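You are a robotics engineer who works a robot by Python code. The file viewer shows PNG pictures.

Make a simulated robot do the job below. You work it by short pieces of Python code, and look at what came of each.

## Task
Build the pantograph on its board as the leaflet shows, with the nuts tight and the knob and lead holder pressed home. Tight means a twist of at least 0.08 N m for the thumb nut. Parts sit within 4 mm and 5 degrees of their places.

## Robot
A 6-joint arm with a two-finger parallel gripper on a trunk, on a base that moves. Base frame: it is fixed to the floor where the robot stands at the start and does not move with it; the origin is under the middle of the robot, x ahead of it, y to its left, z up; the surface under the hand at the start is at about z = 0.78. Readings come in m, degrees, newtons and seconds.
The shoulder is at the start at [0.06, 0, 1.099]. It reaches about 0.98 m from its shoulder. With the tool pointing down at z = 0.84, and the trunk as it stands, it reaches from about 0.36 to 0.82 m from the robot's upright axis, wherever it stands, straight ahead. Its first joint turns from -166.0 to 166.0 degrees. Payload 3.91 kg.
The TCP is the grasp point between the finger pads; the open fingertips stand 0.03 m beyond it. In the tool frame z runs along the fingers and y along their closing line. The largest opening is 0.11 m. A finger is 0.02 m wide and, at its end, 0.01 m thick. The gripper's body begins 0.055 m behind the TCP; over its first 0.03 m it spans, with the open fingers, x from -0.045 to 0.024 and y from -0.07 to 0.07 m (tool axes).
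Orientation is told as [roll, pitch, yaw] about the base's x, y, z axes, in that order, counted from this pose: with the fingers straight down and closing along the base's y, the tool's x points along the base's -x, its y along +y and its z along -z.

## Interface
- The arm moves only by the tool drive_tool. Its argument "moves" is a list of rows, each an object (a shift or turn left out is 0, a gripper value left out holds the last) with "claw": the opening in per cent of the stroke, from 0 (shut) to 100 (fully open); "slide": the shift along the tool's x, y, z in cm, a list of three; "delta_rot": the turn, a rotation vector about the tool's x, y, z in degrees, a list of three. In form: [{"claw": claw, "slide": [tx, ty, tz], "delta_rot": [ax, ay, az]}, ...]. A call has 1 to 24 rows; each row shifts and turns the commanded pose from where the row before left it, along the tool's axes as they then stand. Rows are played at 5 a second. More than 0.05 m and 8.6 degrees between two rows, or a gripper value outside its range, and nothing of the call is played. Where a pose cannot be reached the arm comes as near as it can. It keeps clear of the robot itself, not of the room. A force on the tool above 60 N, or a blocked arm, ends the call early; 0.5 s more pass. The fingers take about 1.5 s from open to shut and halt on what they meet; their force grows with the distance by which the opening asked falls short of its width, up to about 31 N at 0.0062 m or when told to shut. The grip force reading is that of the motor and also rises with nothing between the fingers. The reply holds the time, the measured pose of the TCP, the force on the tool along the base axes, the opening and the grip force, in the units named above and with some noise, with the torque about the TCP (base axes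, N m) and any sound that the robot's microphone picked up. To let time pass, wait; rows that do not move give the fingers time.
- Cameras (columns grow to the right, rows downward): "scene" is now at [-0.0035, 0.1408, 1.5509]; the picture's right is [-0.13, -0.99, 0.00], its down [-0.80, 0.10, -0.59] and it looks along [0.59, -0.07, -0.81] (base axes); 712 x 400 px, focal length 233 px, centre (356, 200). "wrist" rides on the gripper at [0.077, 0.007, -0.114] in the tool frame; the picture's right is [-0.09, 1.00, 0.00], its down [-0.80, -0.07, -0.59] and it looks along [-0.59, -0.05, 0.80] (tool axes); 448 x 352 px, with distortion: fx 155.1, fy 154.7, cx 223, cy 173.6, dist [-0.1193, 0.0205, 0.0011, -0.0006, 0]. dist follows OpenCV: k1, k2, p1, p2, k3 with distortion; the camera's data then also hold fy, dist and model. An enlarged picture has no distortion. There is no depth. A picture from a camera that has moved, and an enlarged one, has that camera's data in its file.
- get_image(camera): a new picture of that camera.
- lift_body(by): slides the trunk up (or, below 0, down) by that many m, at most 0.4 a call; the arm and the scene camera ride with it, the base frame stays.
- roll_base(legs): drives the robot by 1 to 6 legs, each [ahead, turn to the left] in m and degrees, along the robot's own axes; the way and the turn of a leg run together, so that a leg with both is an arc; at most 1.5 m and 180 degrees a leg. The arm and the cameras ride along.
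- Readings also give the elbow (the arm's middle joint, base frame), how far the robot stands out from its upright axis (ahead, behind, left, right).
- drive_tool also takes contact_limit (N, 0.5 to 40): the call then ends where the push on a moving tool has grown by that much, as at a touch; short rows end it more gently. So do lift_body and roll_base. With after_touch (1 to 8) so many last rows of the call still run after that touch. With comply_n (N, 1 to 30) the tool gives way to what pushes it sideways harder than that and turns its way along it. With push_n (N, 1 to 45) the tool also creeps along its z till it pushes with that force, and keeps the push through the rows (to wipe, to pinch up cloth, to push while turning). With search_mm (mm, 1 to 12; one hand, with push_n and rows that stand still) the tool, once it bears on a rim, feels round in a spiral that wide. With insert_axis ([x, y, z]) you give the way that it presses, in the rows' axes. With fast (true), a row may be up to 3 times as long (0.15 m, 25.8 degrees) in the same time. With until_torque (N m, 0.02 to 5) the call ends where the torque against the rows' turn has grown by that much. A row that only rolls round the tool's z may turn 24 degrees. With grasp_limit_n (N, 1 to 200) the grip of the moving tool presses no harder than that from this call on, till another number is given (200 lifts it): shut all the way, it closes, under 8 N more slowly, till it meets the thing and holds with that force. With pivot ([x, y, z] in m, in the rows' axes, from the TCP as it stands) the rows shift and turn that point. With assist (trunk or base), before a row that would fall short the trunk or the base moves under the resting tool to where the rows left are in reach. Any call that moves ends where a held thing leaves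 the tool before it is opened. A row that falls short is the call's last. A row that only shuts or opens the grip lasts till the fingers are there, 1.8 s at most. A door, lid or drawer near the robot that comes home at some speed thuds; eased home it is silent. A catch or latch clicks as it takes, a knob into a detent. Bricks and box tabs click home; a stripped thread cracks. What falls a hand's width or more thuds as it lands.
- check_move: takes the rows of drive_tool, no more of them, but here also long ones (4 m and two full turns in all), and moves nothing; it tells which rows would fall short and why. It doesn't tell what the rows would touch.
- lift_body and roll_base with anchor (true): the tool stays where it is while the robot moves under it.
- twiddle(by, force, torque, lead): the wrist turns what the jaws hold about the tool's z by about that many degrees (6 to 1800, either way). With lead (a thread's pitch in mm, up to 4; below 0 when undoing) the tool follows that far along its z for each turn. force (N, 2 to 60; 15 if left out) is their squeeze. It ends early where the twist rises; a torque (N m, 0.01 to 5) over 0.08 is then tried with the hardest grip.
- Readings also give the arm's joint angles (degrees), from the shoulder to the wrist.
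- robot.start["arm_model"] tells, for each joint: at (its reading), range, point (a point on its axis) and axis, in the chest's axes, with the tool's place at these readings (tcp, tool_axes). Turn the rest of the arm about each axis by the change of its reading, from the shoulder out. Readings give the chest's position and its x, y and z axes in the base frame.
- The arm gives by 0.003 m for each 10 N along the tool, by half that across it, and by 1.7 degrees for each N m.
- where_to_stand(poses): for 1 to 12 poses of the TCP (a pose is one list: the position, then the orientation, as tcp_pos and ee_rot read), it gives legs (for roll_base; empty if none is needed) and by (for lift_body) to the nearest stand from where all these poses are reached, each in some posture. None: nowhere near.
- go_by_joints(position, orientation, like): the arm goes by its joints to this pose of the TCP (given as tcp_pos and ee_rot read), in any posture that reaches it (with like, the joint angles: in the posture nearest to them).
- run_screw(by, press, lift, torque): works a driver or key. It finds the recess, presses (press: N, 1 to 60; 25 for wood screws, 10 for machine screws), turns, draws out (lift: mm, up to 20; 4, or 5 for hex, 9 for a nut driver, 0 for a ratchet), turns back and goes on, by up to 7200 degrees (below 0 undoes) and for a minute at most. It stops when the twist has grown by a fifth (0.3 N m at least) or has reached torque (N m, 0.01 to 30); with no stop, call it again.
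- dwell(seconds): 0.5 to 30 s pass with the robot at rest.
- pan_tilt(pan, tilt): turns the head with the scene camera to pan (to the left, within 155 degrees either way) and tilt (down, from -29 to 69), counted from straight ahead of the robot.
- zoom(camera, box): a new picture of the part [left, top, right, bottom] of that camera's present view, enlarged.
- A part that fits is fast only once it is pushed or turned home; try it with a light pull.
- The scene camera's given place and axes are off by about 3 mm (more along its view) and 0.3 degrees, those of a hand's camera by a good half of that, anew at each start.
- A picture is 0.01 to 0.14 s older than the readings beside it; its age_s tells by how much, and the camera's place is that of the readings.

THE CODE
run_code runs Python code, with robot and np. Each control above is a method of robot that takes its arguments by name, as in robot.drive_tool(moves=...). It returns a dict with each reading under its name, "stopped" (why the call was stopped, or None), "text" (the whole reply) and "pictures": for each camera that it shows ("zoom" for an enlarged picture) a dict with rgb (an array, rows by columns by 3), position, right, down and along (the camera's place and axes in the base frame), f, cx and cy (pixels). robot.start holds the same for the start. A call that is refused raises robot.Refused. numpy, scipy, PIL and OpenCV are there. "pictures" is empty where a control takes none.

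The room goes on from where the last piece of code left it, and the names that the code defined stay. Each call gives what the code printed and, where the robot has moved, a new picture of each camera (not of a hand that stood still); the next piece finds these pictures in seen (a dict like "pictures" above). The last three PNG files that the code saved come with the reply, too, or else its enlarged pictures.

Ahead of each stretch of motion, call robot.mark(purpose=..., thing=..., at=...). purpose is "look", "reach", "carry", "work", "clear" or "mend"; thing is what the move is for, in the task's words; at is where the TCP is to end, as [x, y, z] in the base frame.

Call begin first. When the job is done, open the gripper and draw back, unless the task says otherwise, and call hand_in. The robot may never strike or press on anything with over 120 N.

Request:
begin()

```text
The code runs in /workdir/runs/start0.
time_s: 0.0
tcp_pos: [0.3959, 0.1669, 1.1392]
ee_rot: [-0.1, 0.1, 0.1]
contact_force: [-0.6, 1.0, 0.3]
ft_torque: [-0.01, 0.0, -0.01]
width: 0.1101
grasp_force: 0.0
joint angles: [-26.4, -0.2, 0.0, 120.6, 0.0, 59.6, 26.4]
elbow: [0.0936, 0.0145, 1.4989]
trunk travel left (down, up): [-0.524, 0.086]
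robot x, y, heading: [0.0028, 0.001, -0.1]
stands out: [0.451, 0.26, 0.263, 0.263]
chest position: [0.0007, -0.0003, 1.0979]
chest axes: [[1.0, 0.0, 0.0], [0.0, 1.0, 0.0], [0.0, 0.0, 1.0]]
head pan, tilt: [-7.2, 53.7]
at 0 s; pictures: scene, wrist
```

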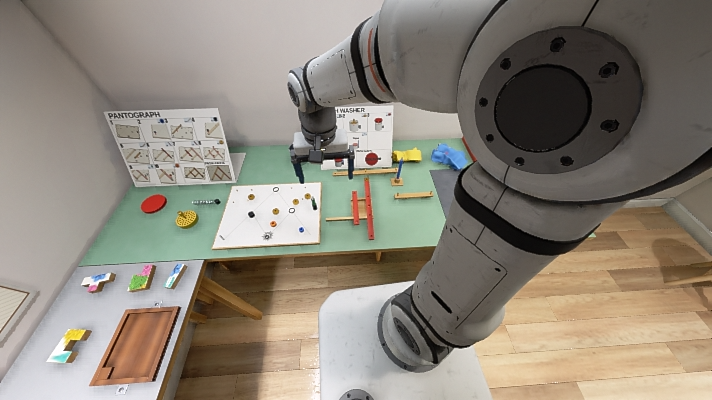

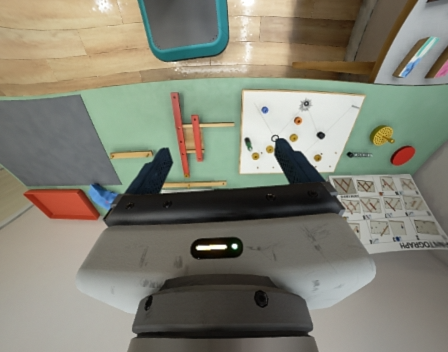

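```python
from PIL import Image
import cv2
def save(p,name):
    Image.fromarray(p['rgb']).save(name)
def Z(cam,box,name):
    r=robot.zoom(camera=cam,box=box)
    p=r['pictures']['zoom']
    save(p,name)
    return p
p=Z('scene',[100,100,240,195],'a.png')
print(p['rgb'].shape,{k:v for k,v in p.items() if k!='rgb'})
p=Z('scene',[310,100,410,175],'b.png')
p=Z('scene',[205,175,335,255],'c.png')
print(robot.start.keys())
print(robot.start['arm_model'])
print({k:v for k,v in robot.start['pictures']['wrist'].items() if k!='rgb'})
```

```text
(400, 712, 3) {'position': array([-0.0035,  0.1408,  1.5509]), 'right': array([-0.1257, -0.9921,  0.    ]), 'down': array([-0.7992,  0.1013, -0.5925]), 'along': array([ 0.5878, -0.0745, -0.8056]), 'f': 982.2, 'cx': 1139.2, 'cy': 421.1, 'age_s': 0.015}
dict_keys(['stopped', 'text', 'time_s', 'tcp_pos', 'ee_rot', 'contact_force', 'ft_torque', 'width', 'grasp_force', 'joint angles', 'elbow', 'trunk travel left (down, up)', 'robot x, y, heading', 'stands out', 'chest position', 'chest axes', 'head pan, tilt', 'pictures', 'arm_model'])
{'at': [-26.36, -0.19, 0.0, 120.58, 0.0, 59.61, 26.36], 'range': [[-164.0, 164.0], [-84.0, 118.0], [0.0, 0.0], [2.0, 147.0], [-164.0, 164.0], [-115.0, 115.0], [-172.0, 172.0]], 'point': [[0.06, 0.0, -0.1598], [0.0599, 0.0, 0.0002], [0.0596, -0.0002, 0.1202], [0.0926, 0.0161, 0.4003], [0.2013, 0.07, 0.373], [0.3957, 0.1664, 0.2457], [0.3957, 0.1664, 0.1757]], 'axis': [[0.0, 0.0, -1.0], [-0.4441, 0.896, 0.0], [0.0, 0.0, 0.0], [-0.4441, 0.896, 0.0], [0.7729, 0.3831, -0.5059], [-0.4441, 0.896, -0.0001], [0.0001, 0.0, -1.0]], 'slides': [False, False, False, False, False, False, False], 'tcp': [0.3957, 0.1664, 0.0407], 'tool_axes': [[-1.0, -0.0001, -0.0001], [-0.0001, 1.0, 0.0], [0.0001, 0.0, -1.0]]}
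{'position': array([0.3188, 0.1722, 1.2535]), 'right': array([0.0896, 0.996 , 0.001 ]), 'down': array([ 0.8004, -0.0726,  0.5951]), 'along': array([ 0.5927, -0.0525, -0.8037]), 'f': 155.1, 'cx': 223.0, 'cy': 173.6, 'fy': 154.7, 'dist': array([-0.1193,  0.0205,  0.0011, -0.0006,  0.    ]), 'model': 'radial', 'age_s': 0.038}
at 0 s; pictures: a.png, b.png, c.png
```

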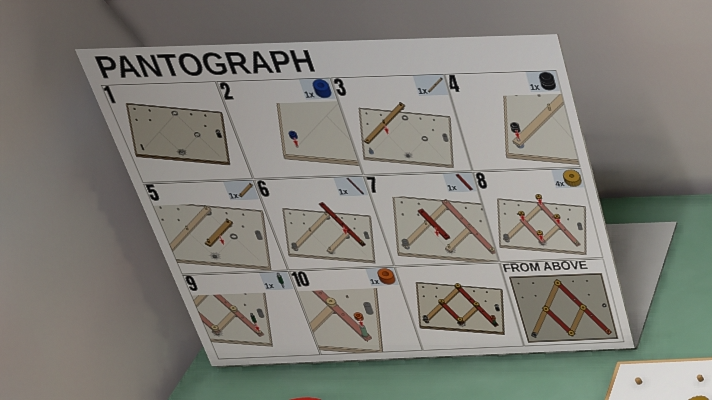

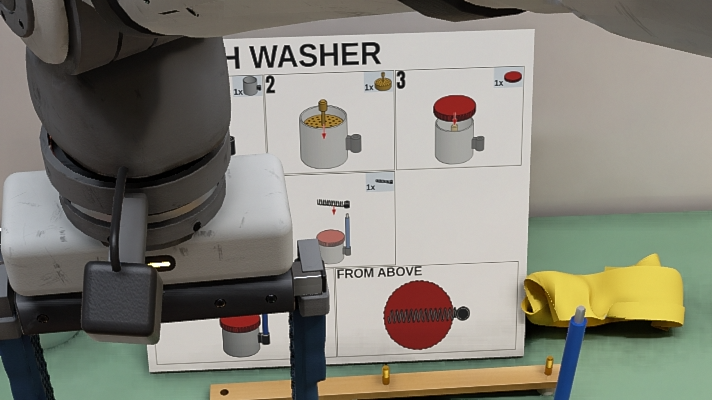

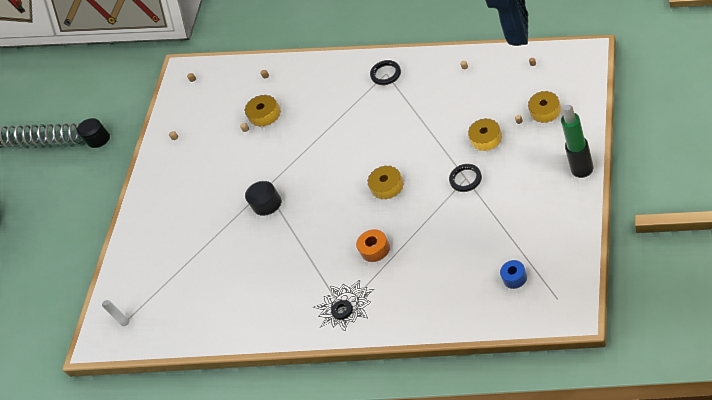

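```python
p=Z('scene',[110,115,175,150],'a.png')
p=Z('scene',[165,113,230,148],'b.png')
p=Z('scene',[115,138,180,173],'c.png')
```

```text
at 0 s; pictures: a.png, b.png, c.png
```

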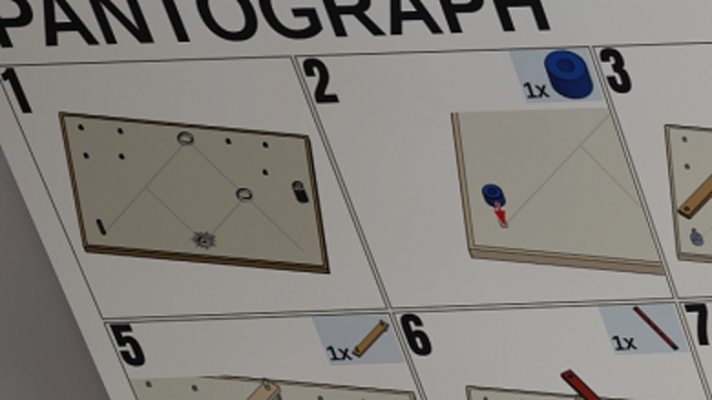

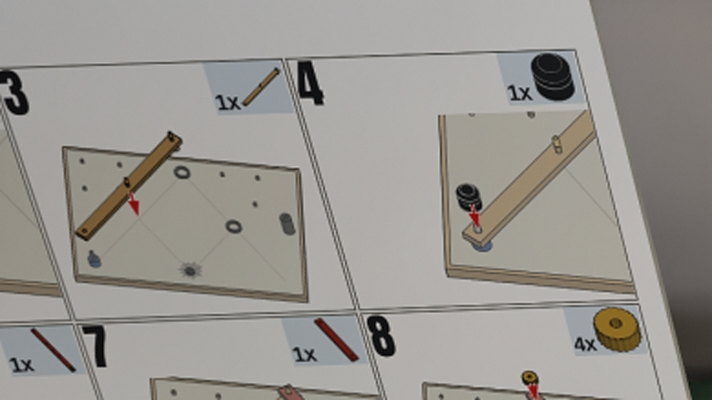

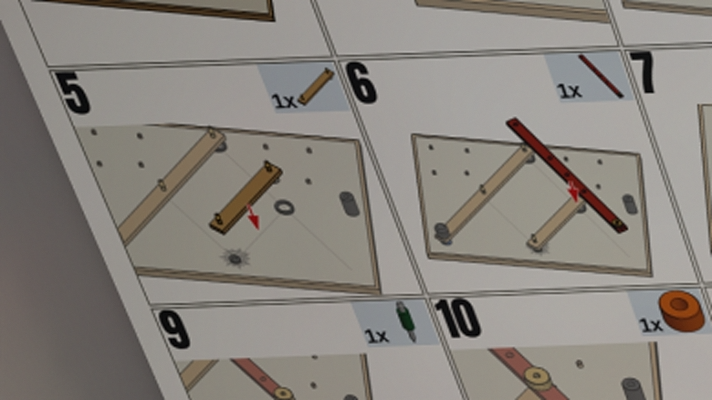

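```python
p=Z('scene',[170,136,235,171],'a.png')
p=Z('scene',[124,158,189,193],'b.png')
p=Z('scene',[175,155,240,190],'c.png')
```

```text
at 0 s; pictures: a.png, b.png, c.png
```

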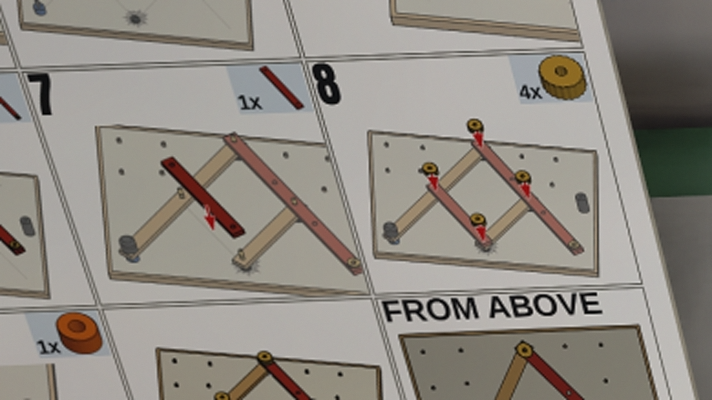

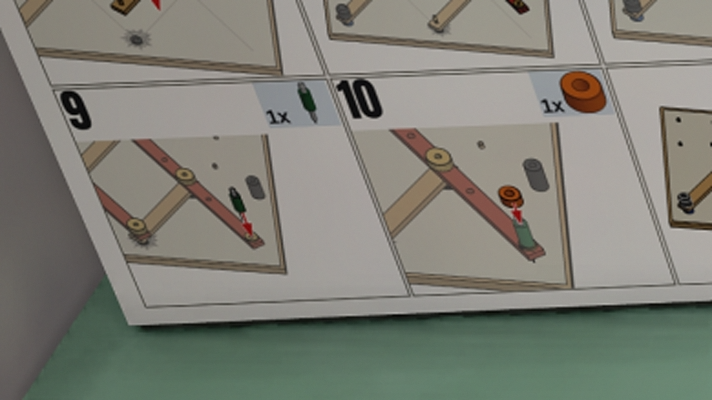

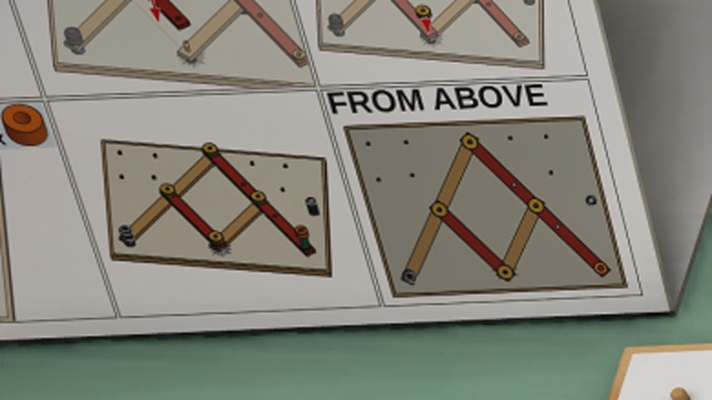

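```python
p=Z('scene',[315,155,445,250],'a.png')
p=Z('scene',[320,160,410,205],'b.png')
p=Z('scene',[320,190,400,245],'c.png')
```

```text
at 0 s; pictures: a.png, b.png, c.png
```

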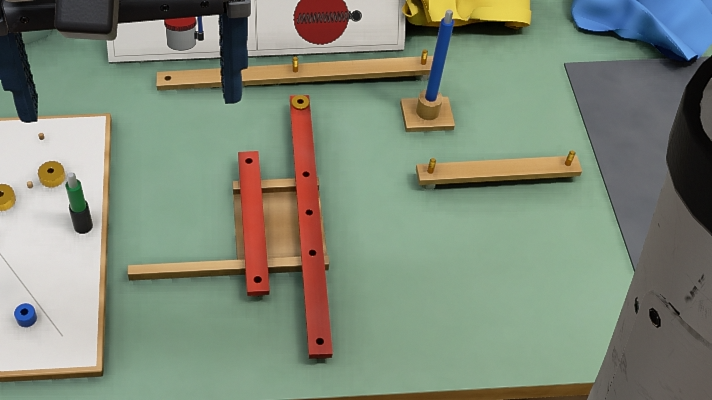

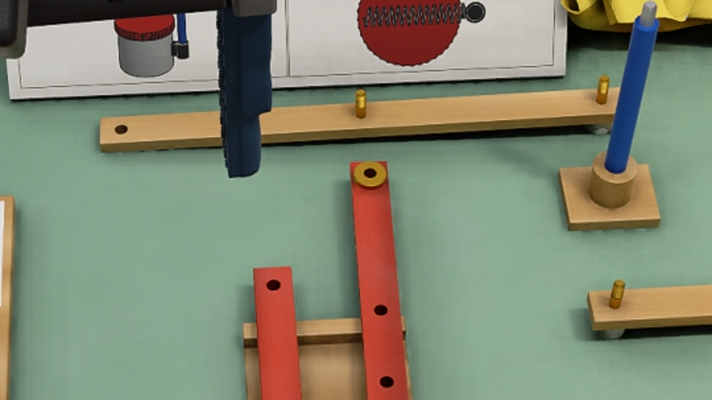

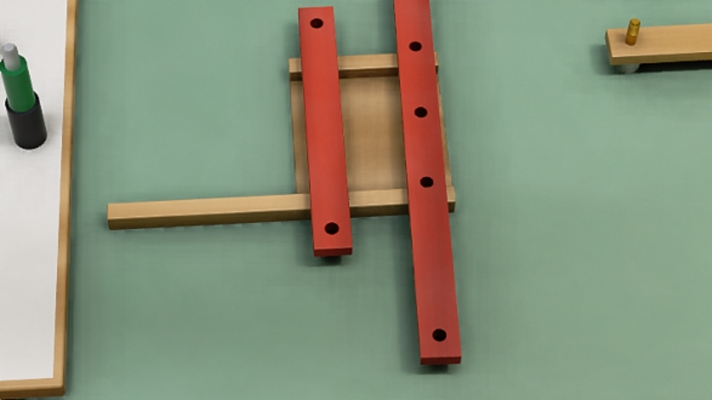

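```python
p=Z('wrist',[230,80,370,190],'a.png')
p=Z('wrist',[100,85,240,195],'b.png')
p=Z('wrist',[0,0,448,352],'c.png')
```

```text
at 0 s; pictures: a.png, b.png, c.png
```

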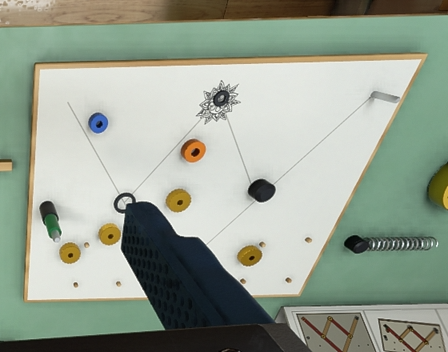

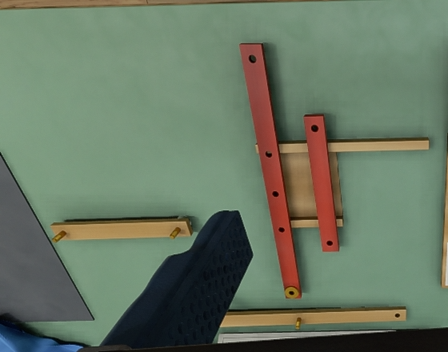

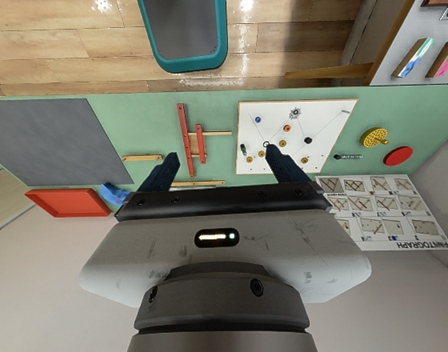

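```python
from scipy.spatial.transform import Rotation as Rot
import pickle
P={}
def Z(cam,box,name,show=True):
    r=robot.zoom(camera=cam,box=[float(b) for b in box])
    p=r['pictures']['zoom']
    p['cam']=cam
    for k in ('tcp_pos','ee_rot','width'):
        if k in r: p[k]=r[k]
    P[name]=p
    if show: save(p,name+'.png')
    return p
def ray(p,uv):
    u,v=uv
    if 'dist' in p and p.get('dist') is not None and np.any(np.array(p['dist'])!=0):
        K=np.array([[p['f'],0,p['cx']],[0,p.get('fy',p['f']),p['cy']],[0,0,1]])
        x,y=cv2.undistortPoints(np.array([[[u,v]]],float),K,np.array(p['dist']))[0,0]
    else:
        x=(u-p['cx'])/p['f']; y=(v-p['cy'])/p.get('fy',p['f'])
    d=np.array(p['right'])*x+np.array(p['down'])*y+np.array(p['along'])
    return np.array(p['position']),d/np.linalg.norm(d)
def onz(p,uv,z):
    o,d=ray(p,uv); return o+d*(z-o[2])/d[2]
def tri(obs):
    A=np.zeros((3,3));b=np.zeros(3)
    rs=[ray(p,uv) for p,uv in obs]
    for o,d in rs:
        M=np.eye(3)-np.outer(d,d);A+=M;b+=M@o
    x=np.linalg.solve(A,b)
    return x,[round(float(np.linalg.norm(np.cross(x-o,d))*1000),2) for o,d in rs]
def proj(p,X):
    X=np.array(X,float)-np.array(p['position'])
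    z=X@p['along']
    return np.stack([p['cx']+p['f']*(X@p['right'])/z,p['cy']+p.get('fy',p['f'])*(X@p['down'])/z],-1)
np.set_printoptions(precision=4,suppress=True,linewidth=160)
p=Z('scene',[208,178,328,254],'s_board')
print({k:v for k,v in p.items() if k!='rgb'})
p=Z('scene',[320,160,440,244],'s_bars')
print({k:v for k,v in p.items() if k!='rgb'})
p=Z('wrist',[236,85,366,180],'w_board')
print({k:v for k,v in p.items() if k!='rgb'})
r=robot.get_image(camera='scene');print(r.keys(), r['text'])
```

```text
{'position': array([-0.0035,  0.1408,  1.5509]), 'right': array([-0.1257, -0.9921,  0.    ]), 'down': array([-0.7992,  0.1013, -0.5925]), 'along': array([ 0.5878, -0.0745, -0.8056]), 'f': 1227.8, 'cx': 819.2, 'cy': 115.8, 'age_s': 0.015, 'cam': 'scene'}
{'position': array([-0.0035,  0.1408,  1.5509]), 'right': array([-0.1257, -0.9921,  0.    ]), 'down': array([-0.7992,  0.1013, -0.5925]), 'along': array([ 0.5878, -0.0745, -0.8056]), 'f': 1110.8, 'cx': 241.7, 'cy': 190.5, 'age_s': 0.015, 'cam': 'scene'}
{'position': array([0.3188, 0.1722, 1.2535]), 'right': array([0.0896, 0.996 , 0.001 ]), 'down': array([ 0.8004, -0.0726,  0.5951]), 'along': array([ 0.5927, -0.0525, -0.8037]), 'f': 452.2, 'cx': -38.1, 'cy': 316.9, 'age_s': 0.038, 'cam': 'wrist'}
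dict_keys(['stopped', 'text', 'taken', 'pictures']) taken
at 0 s; pictures: s_board.png, s_bars.png, w_board.png
```

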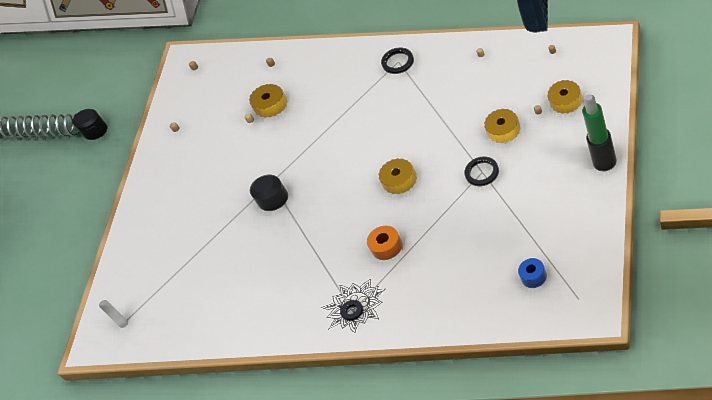

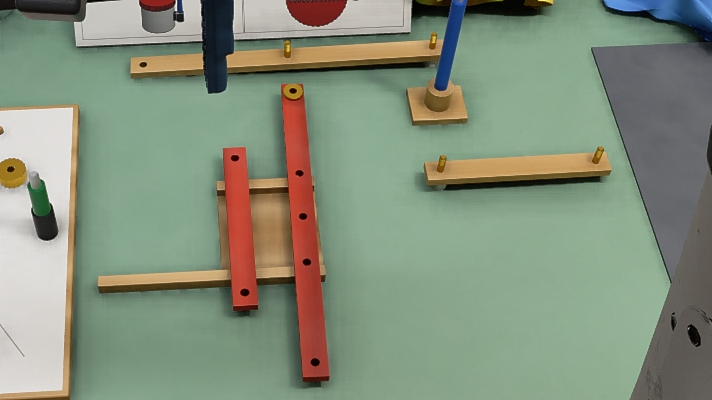

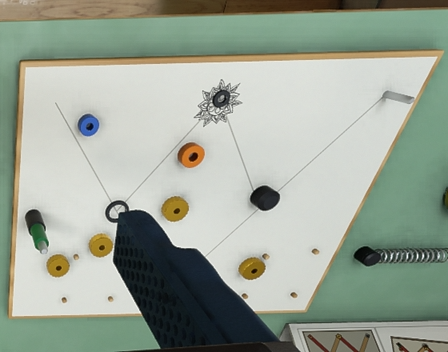

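```python
s=P['s_board'];w=P['w_board']
pts={'lineend':((578.5,299),(55.5,102)),'blue':((532,268),(89.5,126.5)),'orange':((382.5,238),(193.5,156.5)),'nutC':((396,172),(177.5,210)),
'nutL':((266,96.5),(255,270.5)),'ringB':((481.5,171),(117.5,211)),'ringT':((351.5,309.5),(221,99)),'postbase':((124,323),(386,95)),'posttop':((103,303),(412,100)),
'nutR1':((501,121.5),(101.5,246.5)),'nutR2':((564,93),(58,267)),'cornerNR':((628,342),(20.5,61)),'cornerFR':((639,21),(9,320))}
for k,(a,b) in pts.items():
    print(k,*tri([(s,a),(w,b)]))
Z('scene',[212,225,244,252],'a');Z('scene',[290,186,330,216],'b');Z('scene',[260,216,310,244],'c')
```

```text
lineend [0.4184 0.2548 0.7857] [1.59, 1.59]
blue [0.4409 0.2857 0.7963] [1.11, 1.11]
orange [0.4803 0.3926 0.7933] [1.05, 1.05]
nutC [0.5375 0.3879 0.7922] [0.9, 0.9]
nutL [0.6252 0.4957 0.7885] [0.34, 0.34]
ringB [0.5374 0.327  0.7823] [1.25, 1.25]
ringT [0.431  0.4124 0.7829] [1.29, 1.29]
postbase [0.442  0.5694 0.7802] [0.62, 0.62]
posttop [0.4405 0.5686 0.8118] [1.0, 1.0]
nutR1 [0.5764 0.3117 0.7895] [1.63, 1.63]
nutR2 [0.6003 0.2638 0.7871] [1.84, 1.84]
cornerNR [0.3807 0.2218 0.7869] [1.42, 1.42]
cornerFR [0.7017 0.2059 0.7491] [1.72, 1.72]
at 0 s; pictures: a.png, b.png, c.png
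```

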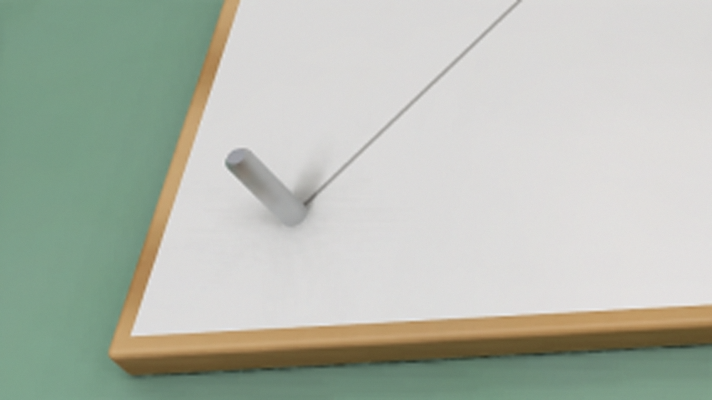

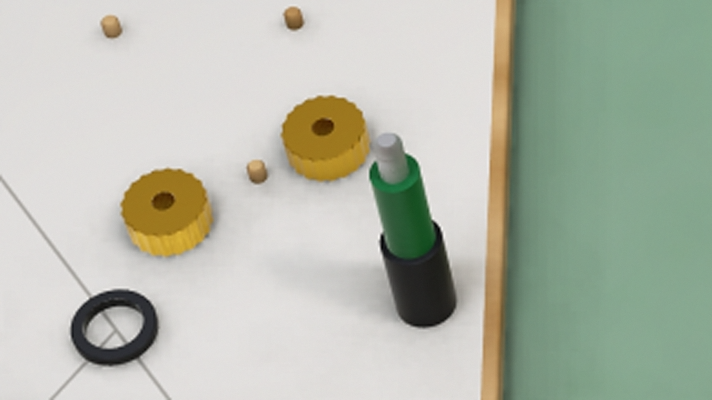

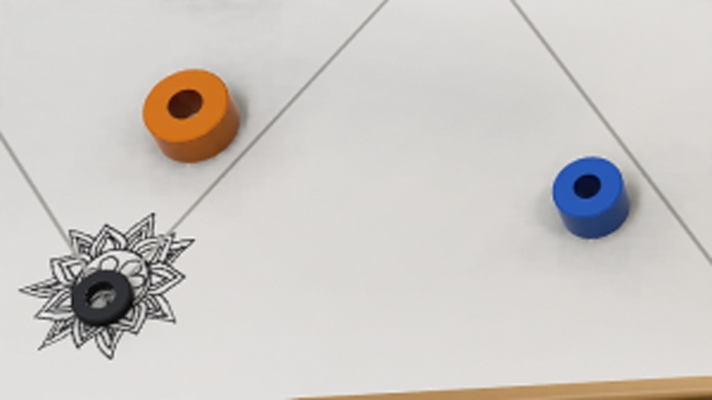

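```python
Z('scene',[390,184,438,206],'a');Z('wrist',[106,142,156,168],'b');Z('scene',[385,160,415,190],'c')
```

```text
at 0 s; pictures: a.png, b.png, c.png
```

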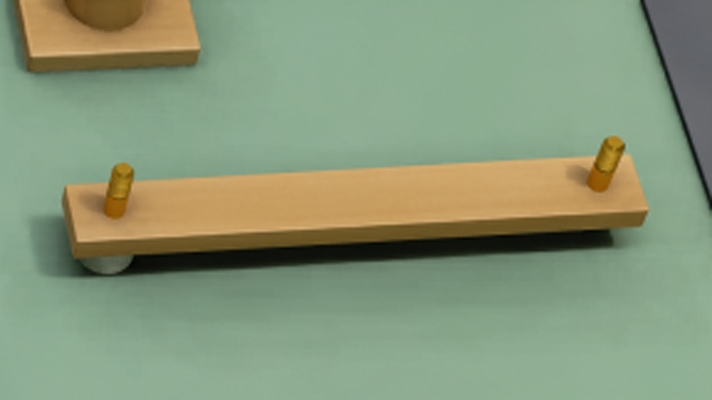

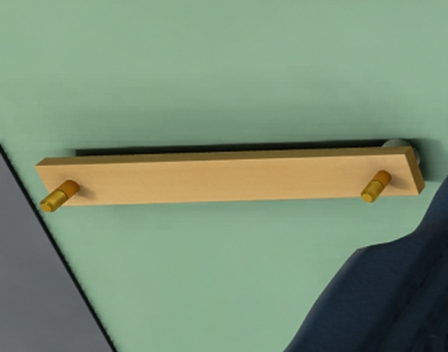

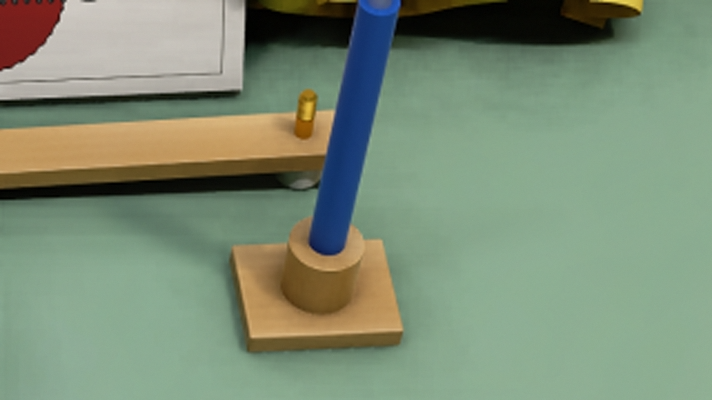

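```python
Z('scene',[122,141,154,165],'a');Z('scene',[128,162,160,186],'b');Z('scene',[192,115,226,141],'c')
```

```text
at 0 s; pictures: a.png, b.png, c.png
```

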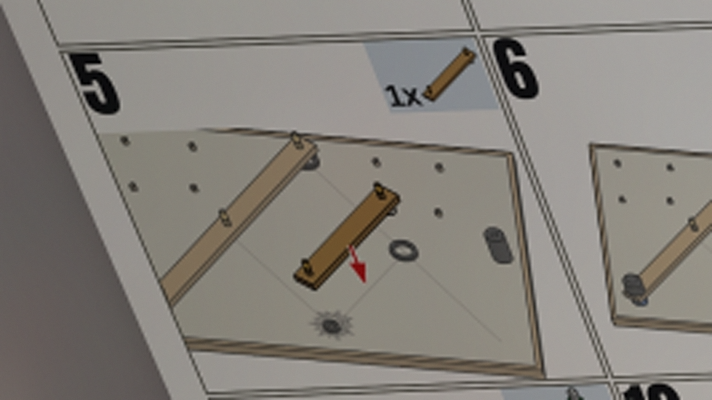

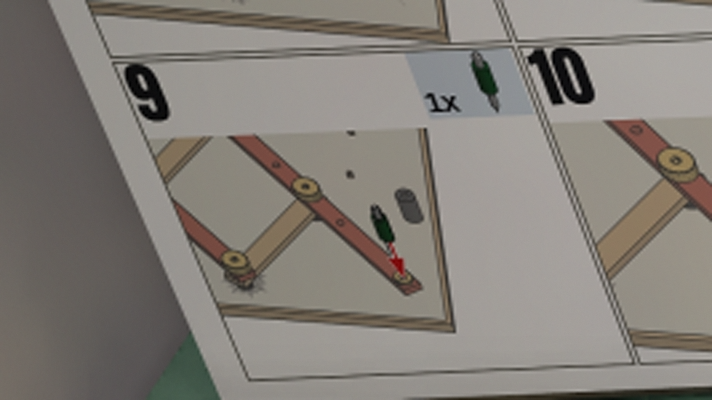

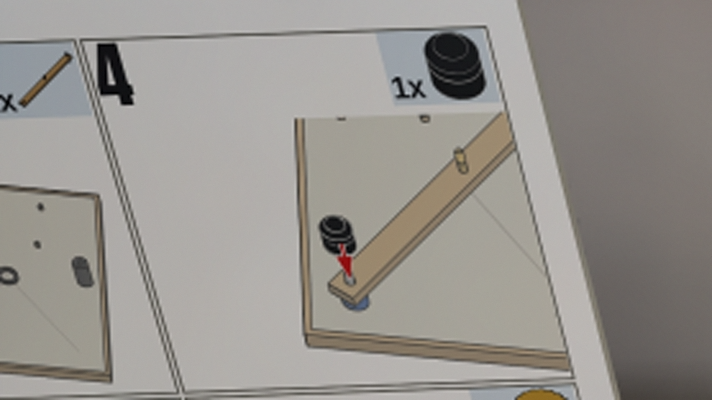

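```python
p=Z('scene',[236,200,284,230],'s_knob');q=Z('wrist',[286,108,336,148],'w_knob');Z('scene',[285,140,365,190],'s_fing')
s=P['s_board']
for k,uv in dict(A=(397,62),B=(481.5,172),T=(351.5,310.5),O=(124,323),E=(578.5,299),knob=(271,197),orange=(386,247),blue=(533,277),nutC=(399,180),nutL=(270,104),nutR1=(503,129),nutR2=(565,100),stand=(604,162)).items():
    print(k,onz(s,uv,0.785))
```

```text
A [0.6508 0.3984 0.785 ]
B [0.5353 0.3275 0.785 ]
T [0.4298 0.4128 0.785 ]
O [0.4398 0.5673 0.785 ]
E [0.419  0.2565 0.785 ]
knob [0.5324 0.4809 0.785 ]
orange [0.4784 0.3932 0.785 ]
blue [0.4406 0.2882 0.785 ]
nutC [0.5358 0.3883 0.785 ]
nutL [0.6205 0.4934 0.785 ]
nutR1 [0.5734 0.3126 0.785 ]
nutR2 [0.5955 0.2652 0.785 ]
stand [0.5328 0.2363 0.785 ]
at 0 s; pictures: s_knob.png, w_knob.png, s_fing.png
```

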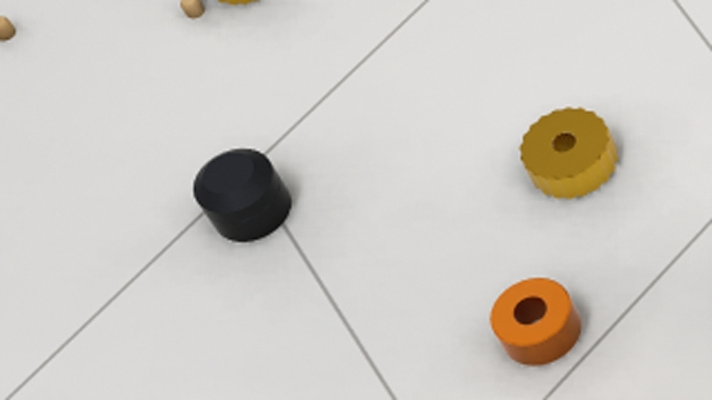

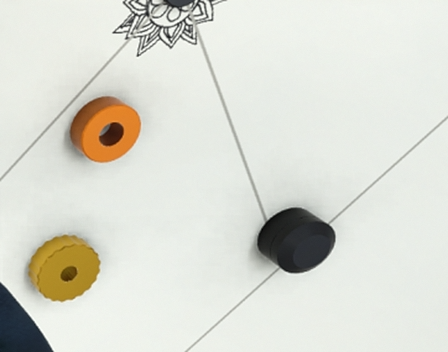

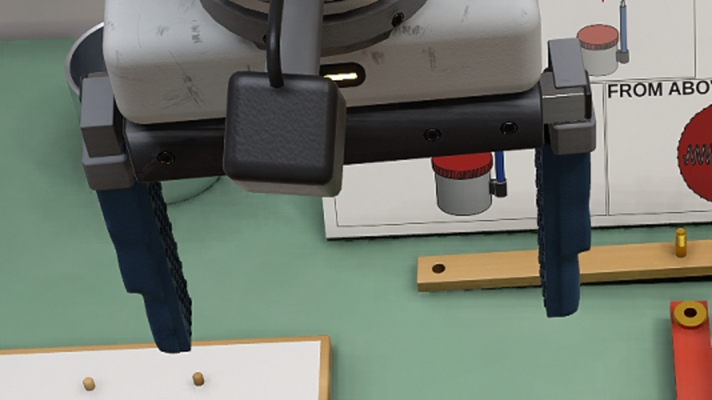

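```python
from scipy.optimize import least_squares
from scipy import ndimage as ndi
def circ(c,r,z,n=90):
    a=np.linspace(0,2*np.pi,n,endpoint=False)
    return np.stack([c[0]+r*np.cos(a),c[1]+r*np.sin(a),np.full(n,z)],1)
def samp(img,pts):
    return np.stack([ndi.map_coordinates(img[...,k],[pts[...,1],pts[...,0]],order=1,mode='nearest') for k in range(3)],-1)
def edge_search(img,pts,nrm,w):
    t=np.arange(-w,w+.01,0.25)
    S=samp(img,pts[:,None,:]+nrm[:,None,:]*t[None,:,None])
    G=np.linalg.norm(ndi.gaussian_filter1d(S,3,axis=1,order=1),axis=2)*4
    i=G.argmax(1)
    return pts+nrm*t[i][:,None],G.max(1)
def support(p,X,nrm):
    q=proj(p,X); i=(nrm@q.T).argmax(1); return q[i]
def fitcyl(ps,c,r,z0,z1,free=('x','y','r','z1'),w=(8,4,2),angs=None,thr=3):
    par=dict(x=c[0],y=c[1],r=r,z0=z0,z1=z1)
    def X(q): return np.vstack([circ((q['x'],q['y']),q['r'],q['z0'],180),circ((q['x'],q['y']),q['r'],q['z1'],180)])
    for ww in w:
        obs=[]
        for j,p in enumerate(ps):
            a=np.radians(np.arange(0,360,5) if angs is None else np.array(angs[j]));n=np.stack([np.cos(a),np.sin(a)],1)
            e,g=edge_search(p['rgb'].astype(float),support(p,X(par),n),n,ww)
            k=g>thr; obs.append((p,e[k],n[k]))
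        def f(v):
            q=dict(par);q.update(zip(free,v/1000))
            return np.concatenate([((support(p,X(q),n)-e)*n).sum(1) for p,e,n in obs])
        s=least_squares(f,np.array([par[k] for k in free])*1000,loss='soft_l1',f_scale=0.5,diff_step=1e-6)
        par.update(zip(free,s.x/1000))
    par['rms']=float(np.median(np.abs(s.fun)))
    return {k:round(float(v),5) for k,v in par.items()}
def overlay(p,curves,name,scale=2,col=(255,0,255),pts=()):
    im=cv2.resize(p['rgb'],None,fx=scale,fy=scale,interpolation=cv2.INTER_CUBIC).copy()
    for X in curves:
        q=(proj(p,X)+0.5)*scale-0.5
        cv2.polylines(im,[np.round(q*16).astype(np.int32)],True,col,1,cv2.LINE_AA,4)
    for X in pts:
        q=(proj(p,X)+0.5)*scale-0.5
        cv2.drawMarker(im,tuple(int(round(v)) for v in q),col,cv2.MARKER_CROSS,8,1)
    Image.fromarray(im).save(name+'.png')
ZB=0.785
s=P['s_board'];cur=[];F0={}
for k,(c,r,h) in dict(knob=((0.5324,0.4809),.013,.016),orange=((0.4784,0.3932),.013,.014),blue=((0.4406,0.2882),.01,.014),nutC=((0.5358,0.3883),.014,.01),nutL=((0.6205,0.4934),.014,.01),nutR1=((0.5734,0.3126),.014,.01),nutR2=((0.5955,0.2652),.014,.01)).items():
    f=fitcyl([s],c,r,ZB,ZB+h,w=(4,3,2));F0[k]=f;print(k,f,round(f['z1']-ZB,4))
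    cur+= [circ((f['x'],f['y']),f['r'],z) for z in (f['z0'],f['z1'])]
overlay(s,cur,'a')
b=P['s_bars']
for k,(uv,z) in dict(LWhole=((143,65),0.785),LWmid=((287,55),0.79),LWend=((432.5,47),0.797),SWfoot=((440.5,170),0.797),SWtr=((595.5,161.5),0.797),LRb=((293,91),0.805),LR0=((315,362),0.80),LRm=((303,216),0.8),SR0=((235,158),0.8),SR1=((244.5,292.5),0.8),pen=((437,108),0.78)).items():
    print(k,onz(b,uv,z))
```

```text
knob {'x': 0.53133, 'y': 0.47975, 'r': 0.01085, 'z0': 0.785, 'z1': 0.80042, 'rms': 0.04258} 0.0154
orange {'x': 0.47895, 'y': 0.3929, 'r': 0.01085, 'z0': 0.785, 'z1': 0.79636, 'rms': 0.04165} 0.0114
blue {'x': 0.44095, 'y': 0.28789, 'r': 0.00888, 'z0': 0.785, 'z1': 0.79607, 'rms': 0.01782} 0.0111
nutC {'x': 0.53624, 'y': 0.38822, 'r': 0.01252, 'z0': 0.785, 'z1': 0.79488, 'rms': 0.24005} 0.0099
nutL {'x': 0.62048, 'y': 0.49328, 'r': 0.01255, 'z0': 0.785, 'z1': 0.79485, 'rms': 0.21319} 0.0098
nutR1 {'x': 0.57316, 'y': 0.31233, 'r': 0.0125, 'z0': 0.785, 'z1': 0.79498, 'rms': 0.24352} 0.01
nutR2 {'x': 0.59553, 'y': 0.26476, 'r': 0.01258, 'z0': 0.785, 'z1': 0.79461, 'rms': 0.22812} 0.0096
LWhole [0.7112 0.1431 0.785 ]
LWmid [0.7022 0.0087 0.79  ]
LWend [ 0.6888 -0.126   0.797 ]
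SWfoot [ 0.5468 -0.1001  0.797 ]
SWtr [ 0.5391 -0.2343  0.797 ]
LRb [0.6443 0.0125 0.805 ]
LR0 [0.3783 0.0367 0.8   ]
LRm [0.5121 0.0245 0.8   ]
SR0 [0.5794 0.0727 0.8   ]
SR1 [0.4454 0.0817 0.8   ]
pen [ 0.6292 -0.1188  0.78  ]
at 0 s; pictures: a.png
```

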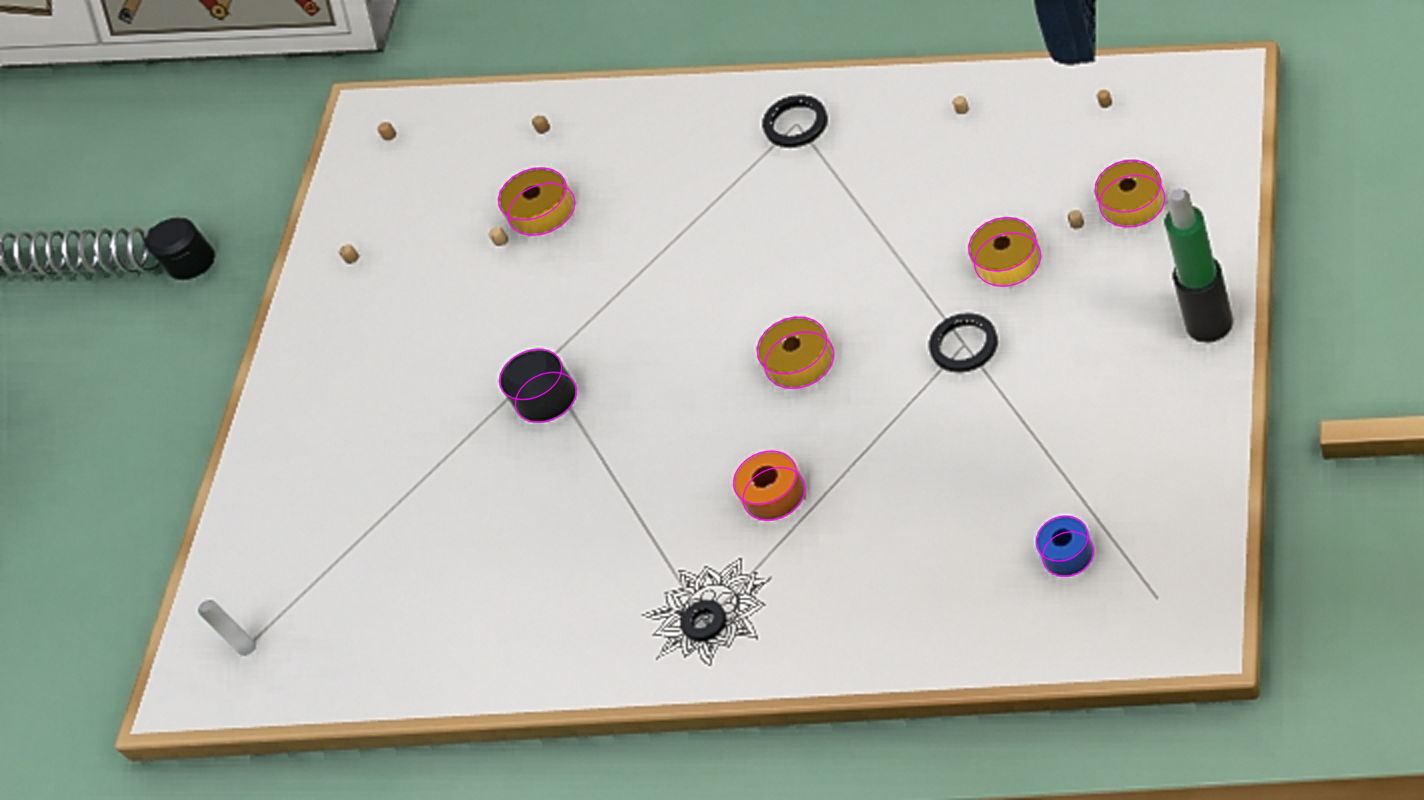

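```python
Z('wrist',[124,138,198,196],'f110_L');Z('wrist',[254,128,328,186],'f110_R')
Z('wrist',[238,85,312,143],'w0_a',False);Z('wrist',[292,80,366,138],'w0_b',False);Z('wrist',[238,122,312,180],'w0_c',False);Z('wrist',[285,120,359,178],'w0_d',False)
Z('wrist',[150,85,224,143],'w0_e',False);Z('wrist',[160,134,234,192],'w0_f',False);Z('wrist',[95,125,169,183],'w0_g',False)
Z('scene',[208,184,326,250],'s0_board',False);Z('scene',[322,160,440,226],'s0_bars1',False);Z('scene',[322,180,440,246],'s0_bars2',False)
Z('scene',[290,98,440,190],'s0_leaf')
```

```text
at 0 s; pictures: f110_L.png, f110_R.png, s0_leaf.png
```

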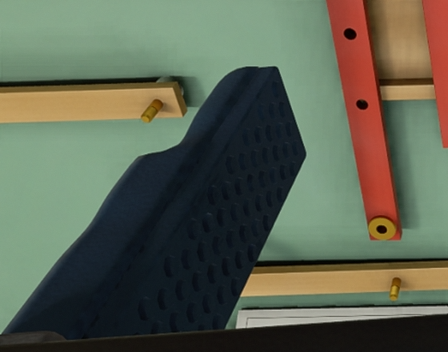

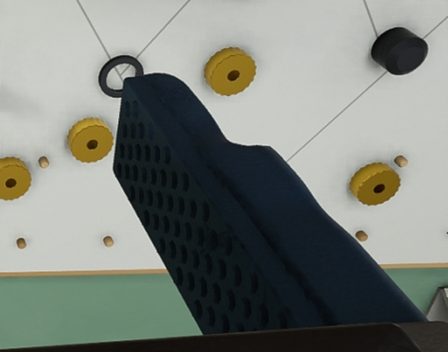

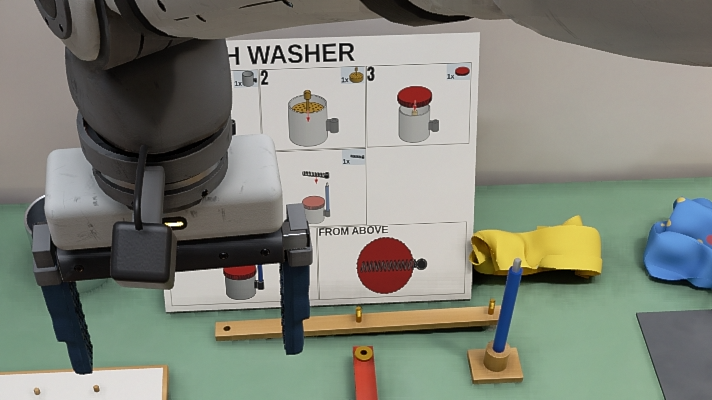

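```python
R0=np.array([[-1,0,0],[0,1,0],[0,0,-1.]])
def Rm(rpy): return Rot.from_euler('xyz',rpy,degrees=True).as_matrix()@R0
def rpy_of(R): return Rot.from_matrix(R@R0.T).as_euler('xyz',degrees=True)
ST=dict(last=robot.start,pos=np.array([0.3957,0.1664,1.139]),R=R0.copy(),claw=100.)
LOG=[]
def note_r(r,quiet=False):
    ST['last']=r;LOG.append(r)
    if not quiet:
        print({k:r.get(k) for k in ('time_s','tcp_pos','ee_rot','contact_force','ft_torque','width','grasp_force','stopped')})
        extra=[l for l in r['text'].split('\n') if not any(l.startswith(k) for k in ('time_s','tcp_pos','ee_rot','contact_force','ft_torque','width','grasp_force','elbow','trunk','robot x','stands','chest','head pan'))]
        print('   ',' | '.join(extra))
    return r
def rows_from(poses,claws,p0=None,Rr=None):
    p=ST['pos'] if p0 is None else p0;R=ST['R'] if Rr is None else Rr;rows=[]
    for (q,Q),c in zip(poses,claws):
        row={'slide':[float(v) for v in R.T@(q-p)*100],'delta_rot':[float(v) for v in Rot.from_matrix(R.T@Q).as_rotvec(degrees=True)]}
        if c is not None: row['claw']=float(c)
        rows.append(row);p,R=q,Q
    return rows
def curve(W,blend=0.06):
    W=[np.array(w,float) for w in W];out=[W[0]]
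    for i in range(1,len(W)-1):
        a,b,c=W[i-1],W[i],W[i+1];la,lc=np.linalg.norm(a-b),np.linalg.norm(c-b)
        pa=b+(a-b)*min(blend/la,0.5);pc=b+(c-b)*min(blend/lc,0.5)
        for t in np.linspace(0,1,20): out.append((1-t)**2*pa+2*t*(1-t)*b+t*t*pc)
    out.append(W[-1]);out=np.array(out)
    s=np.r_[0,np.cumsum(np.linalg.norm(np.diff(out,axis=0),axis=1))]+np.arange(len(out))*1e-12
    return (lambda u:np.array([np.interp(u*s[-1],s,out[:,k]) for k in range(3)])),s[-1]
def plan(way,rpy=None,mm=None,step=0.04,dstep=8.0,rspan=(0,1),cspan=(0,0.8),blend=0.06,dyaw=None,nmin=2):
    C,L=curve([ST['pos']]+list(way),blend)
    e0=rpy_of(ST['R']);e1=e0.copy() if rpy is None else np.array(rpy,float)
    de=e1-e0;de[2]=(de[2]+180)%360-180
    if dyaw is not None and de[2]*dyaw<0: de[2]+=360*np.sign(dyaw)
    def prof(t,a=0.2):
        t=np.clip(t,0,1);v=1/(1-a)
        return np.where(t<a,v*t*t/(2*a),np.where(t>1-a,1-v*(1-t)**2/(2*a),v*(t-a/2)))
    for N in range(nmin,200):
        t=np.arange(N+1)/N;u=prof(t);ur=prof((t-rspan[0])/(rspan[1]-rspan[0]),0.12)
        if np.diff(u).max()*L<=step and np.diff(ur).max()*np.linalg.norm(de)<=dstep: break
    poses=[(C(u[i]),Rm(e0+de*ur[i])) for i in range(1,N+1)]
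    if mm is None: claws=[None]*N
    else:
        c1=mm/1.1;uc=np.clip((t[1:]-cspan[0])/(cspan[1]-cspan[0]),0,1);claws=list(ST['claw']+(c1-ST['claw'])*uc)
        if abs(c1-ST['claw'])<25: claws=[c1 if x>0 else None for x in uc]
    return poses,claws
def sync(r):
    ST['pos']=np.array(r['tcp_pos'],float)
def go(way,rpy=None,mm=None,kw={},quiet=False,**k):
    poses,claws=plan(way,rpy,mm,**k);n=len(poses)
    for i in range(0,n,24):
        ps,cs=poses[i:i+24],claws[i:i+24]
        r=robot.drive_tool(moves=rows_from(ps,cs),**kw)
        ST['pos'],ST['R']=ps[-1]
        if cs[-1] is not None: ST['claw']=cs[-1]
        note_r(r,quiet)
        if r['stopped']: sync(r);break
    print('    rows',n,'cmd',ST['pos'],rpy_of(ST['R']),'err mm',(np.array(r['tcp_pos'])-ST['pos'])*1000)
    return r
def chk(way,rpy=None,mm=None,**k):
    poses,claws=plan(way,rpy,mm,**k);n=len(poses)
    idx=np.unique(np.linspace(0,n-1,min(n,24)).round().astype(int))
    r=robot.check_move(moves=rows_from([poses[i] for i in idx],[None]*len(idx)));print(n,r['text'])
poses=[[0.44,0.288,0.815,0,0,0],[0.44,0.567,0.815,0,0,0],[0.651,0.398,0.835,0,0,0],[0.62,0.493,0.815,0,0,0],[0.62,0.493,0.90,0,0,0],[0.705,0.04,0.81,0,0,-94],[0.543,-0.18,0.81,0,0,87],[0.45,0.03,0.82,0,0,174.8],[0.51,0.077,0.82,0,0,-4],[0.419,0.2565,0.88,0,0,0]]
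print(robot.where_to_stand(poses=poses)['text'])
chk([[0.441,0.288,0.95],[0.441,0.288,0.875]],[0,0,0],40)
```

```text
legs: [[0.0, 63.4], [0.1677, 0.0], [0.0, -63.4]]
by: 0.0
10 every row is in reach
at 0 s; pictures: scene, wrist
```

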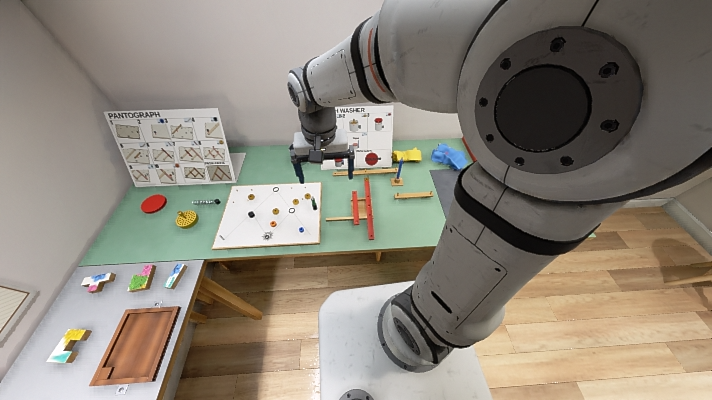

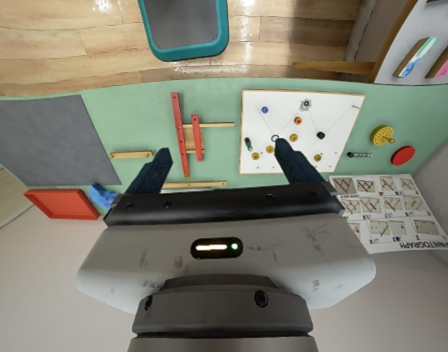

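```python
for q in poses:
    print(q,robot.where_to_stand(poses=[q])['text'].replace('\n',' '))
    chk([q[:3]],q[3:])
```

```text
[0.44, 0.288, 0.815, 0, 0, 0] legs: [] by: 0.0
11 every row is in reach
[0.44, 0.567, 0.815, 0, 0, 0] legs: [[0.0, 45.0], [0.1061, 0.0], [0.0, -45.0]] by: 0.0
17 every row is in reach
[0.651, 0.398, 0.835, 0, 0, 0] legs: [[0.0, 45.0], [0.1061, 0.0], [0.0, -45.0]] by: 0.0
15 every row is in reach
[0.62, 0.493, 0.815, 0, 0, 0] legs: [[0.0, 26.6], [0.1677, 0.0], [0.0, -26.6]] by: 0.0
16 every row is in reach
[0.62, 0.493, 0.9, 0, 0, 0] legs: [[0.0, 63.4], [0.1677, 0.0], [0.0, -63.4]] by: 0.0
15 every row is in reach
[0.705, 0.04, 0.81, 0, 0, -94] legs: [[0.075, 0.0]] by: 0.0
15 every row is in reach
[0.543, -0.18, 0.81, 0, 0, 87] legs: [] by: 0.0
16 every row is in reach
[0.45, 0.03, 0.82, 0, 0, 174.8] legs: [] by: 0.0
25 every row is in reach
[0.51, 0.077, 0.82, 0, 0, -4] legs: [] by: 0.0
11 every row is in reach
[0.419, 0.2565, 0.88, 0, 0, 0] legs: [] by: 0.0
9 every row is in reach
at 0 s; pictures: scene, wrist
```

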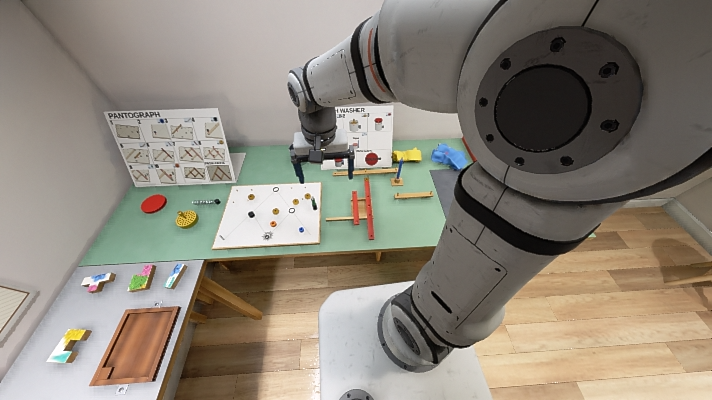

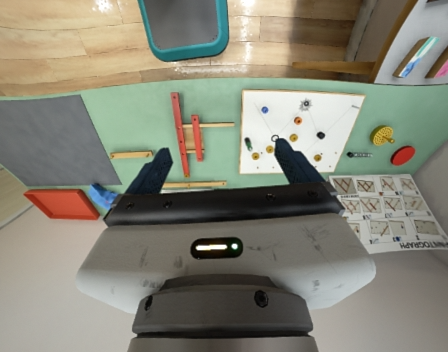

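```python
robot.mark(purpose='reach',thing='blue spacer',at=[0.441,0.288,0.817])
r=go([[0.441,0.288,0.95],[0.441,0.288,0.865]],[0,0,0],40,blend=0.1)
w=r['pictures'].get('wrist');print(r['pictures'].keys())
if w: print({k:v for k,v in w.items() if k!='rgb'})
print(r['text'])
```

```text
{'time_s': 2.5, 'tcp_pos': [0.4409, 0.2893, 0.8644], 'ee_rot': [-0.1, 0.2, 0.2], 'contact_force': [0.3, 0.1, -0.4], 'ft_torque': [0.03, 0.01, -0.04], 'width': 0.04, 'grasp_force': 0.3, 'stopped': None}
    joint angles: [-37.1, 39.1, 0.0, 114.8, 0.1, 26.1, 36.9] | joints allow a turn about the tool's z of: [130.0, -210.0]
    rows 10 cmd [0.441 0.288 0.865] [0. 0. 0.] err mm [-0.1  1.3 -0.6]
dict_keys([])
time_s: 2.5
tcp_pos: [0.4409, 0.2893, 0.8644]
ee_rot: [-0.1, 0.2, 0.2]
contact_force: [0.3, 0.1, -0.4]
ft_torque: [0.03, 0.01, -0.04]
width: 0.04
grasp_force: 0.3
joint angles: [-37.1, 39.1, 0.0, 114.8, 0.1, 26.1, 36.9]
elbow: [0.2838, 0.1727, 1.3857]
joints allow a turn about the tool's z of: [130.0, -210.0]
trunk travel left (down, up): [-0.524, 0.086]
robot x, y, heading: [0.0028, 0.001, -0.1]
stands out: [0.501, 0.26, 0.346, 0.263]
chest position: [0.0008, -0.0003, 1.0979]
chest axes: [[1.0, 0.0, -0.0002], [0.0, 1.0, -0.0001], [0.0002, 0.0001, 1.0]]
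head pan, tilt: [-7.2, 53.7]
at 3 s; pictures: scene, wrist
```

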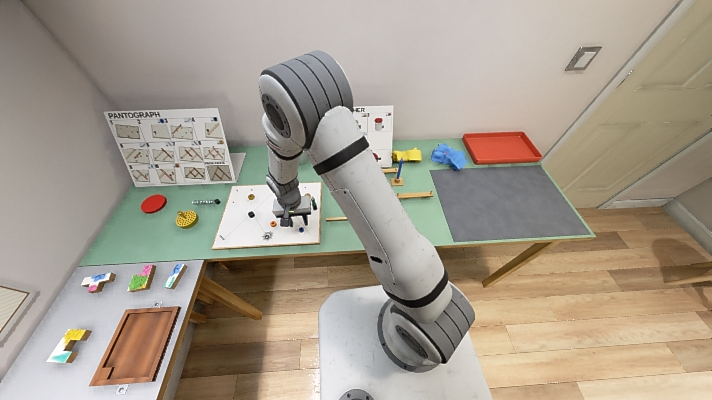

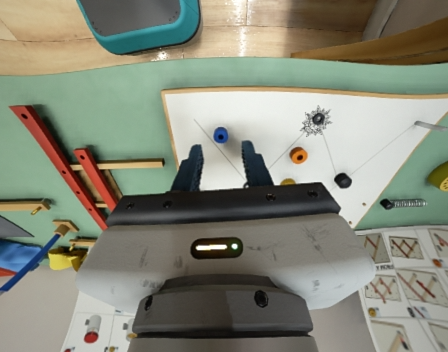

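```python
def cur(cam='wrist'):
    return robot.get_image(camera=cam)['pictures'][cam]
def ZA(X,name,mag=6,cam='wrist',show=True):
    w=cur(cam);H,Wd=w['rgb'].shape[:2]
    Xc=np.array(X)-w['position'];v=np.array([[Xc@w['right'],Xc@w['down'],Xc@w['along']]])
    if cam=='wrist':
        K=np.array([[w['f'],0,w['cx']],[0,w['fy'],w['cy']],[0,0,1]])
        uv=cv2.projectPoints(v,np.zeros(3),np.zeros(3),K,np.array(w['dist']))[0][0,0]
    else: uv=proj(w,X)
    a,b=Wd/mag/2,H/mag/2
    u=np.clip(uv[0],a,Wd-a);vv=np.clip(uv[1],b,H-b)
    p=Z(cam,[u-a,vv-b,u+a,vv+b],name,show);p['cmd']=(ST['pos'].copy(),ST['R'].copy());p['read']=ST['last']
    return p
p=ZA([0.441,0.288,0.82],'f40',5)
print({k:v for k,v in p.items() if k not in('rgb','read')})
ZA([0.441,0.288,0.79],'w1_blue');ZA([0.455,0.40,0.79],'w1_T');ZA([0.531,0.48,0.79],'w1_knob',show=False);ZA([0.44,0.567,0.80],'w1_post',show=False)
print(proj(P['w1_T'],[0.455,0.40,0.79]))
```

```text
{'position': array([0.3655, 0.2948, 0.9778]), 'right': array([0.0874, 0.9962, 0.0005]), 'down': array([ 0.8027, -0.0707,  0.5921]), 'along': array([ 0.5898, -0.0513, -0.8059]), 'f': 750.5, 'cx': 224.6, 'cy': 321.3, 'age_s': 0.022, 'cam': 'wrist', 'cmd': (array([0.441, 0.288, 0.865]), array([[-1.,  0.,  0.],
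       [ 0.,  1.,  0.],
       [ 0.,  0., -1.]]))}
[208.1336 186.2899]
at 3 s; pictures: f40.png, w1_blue.png, w1_T.png
```

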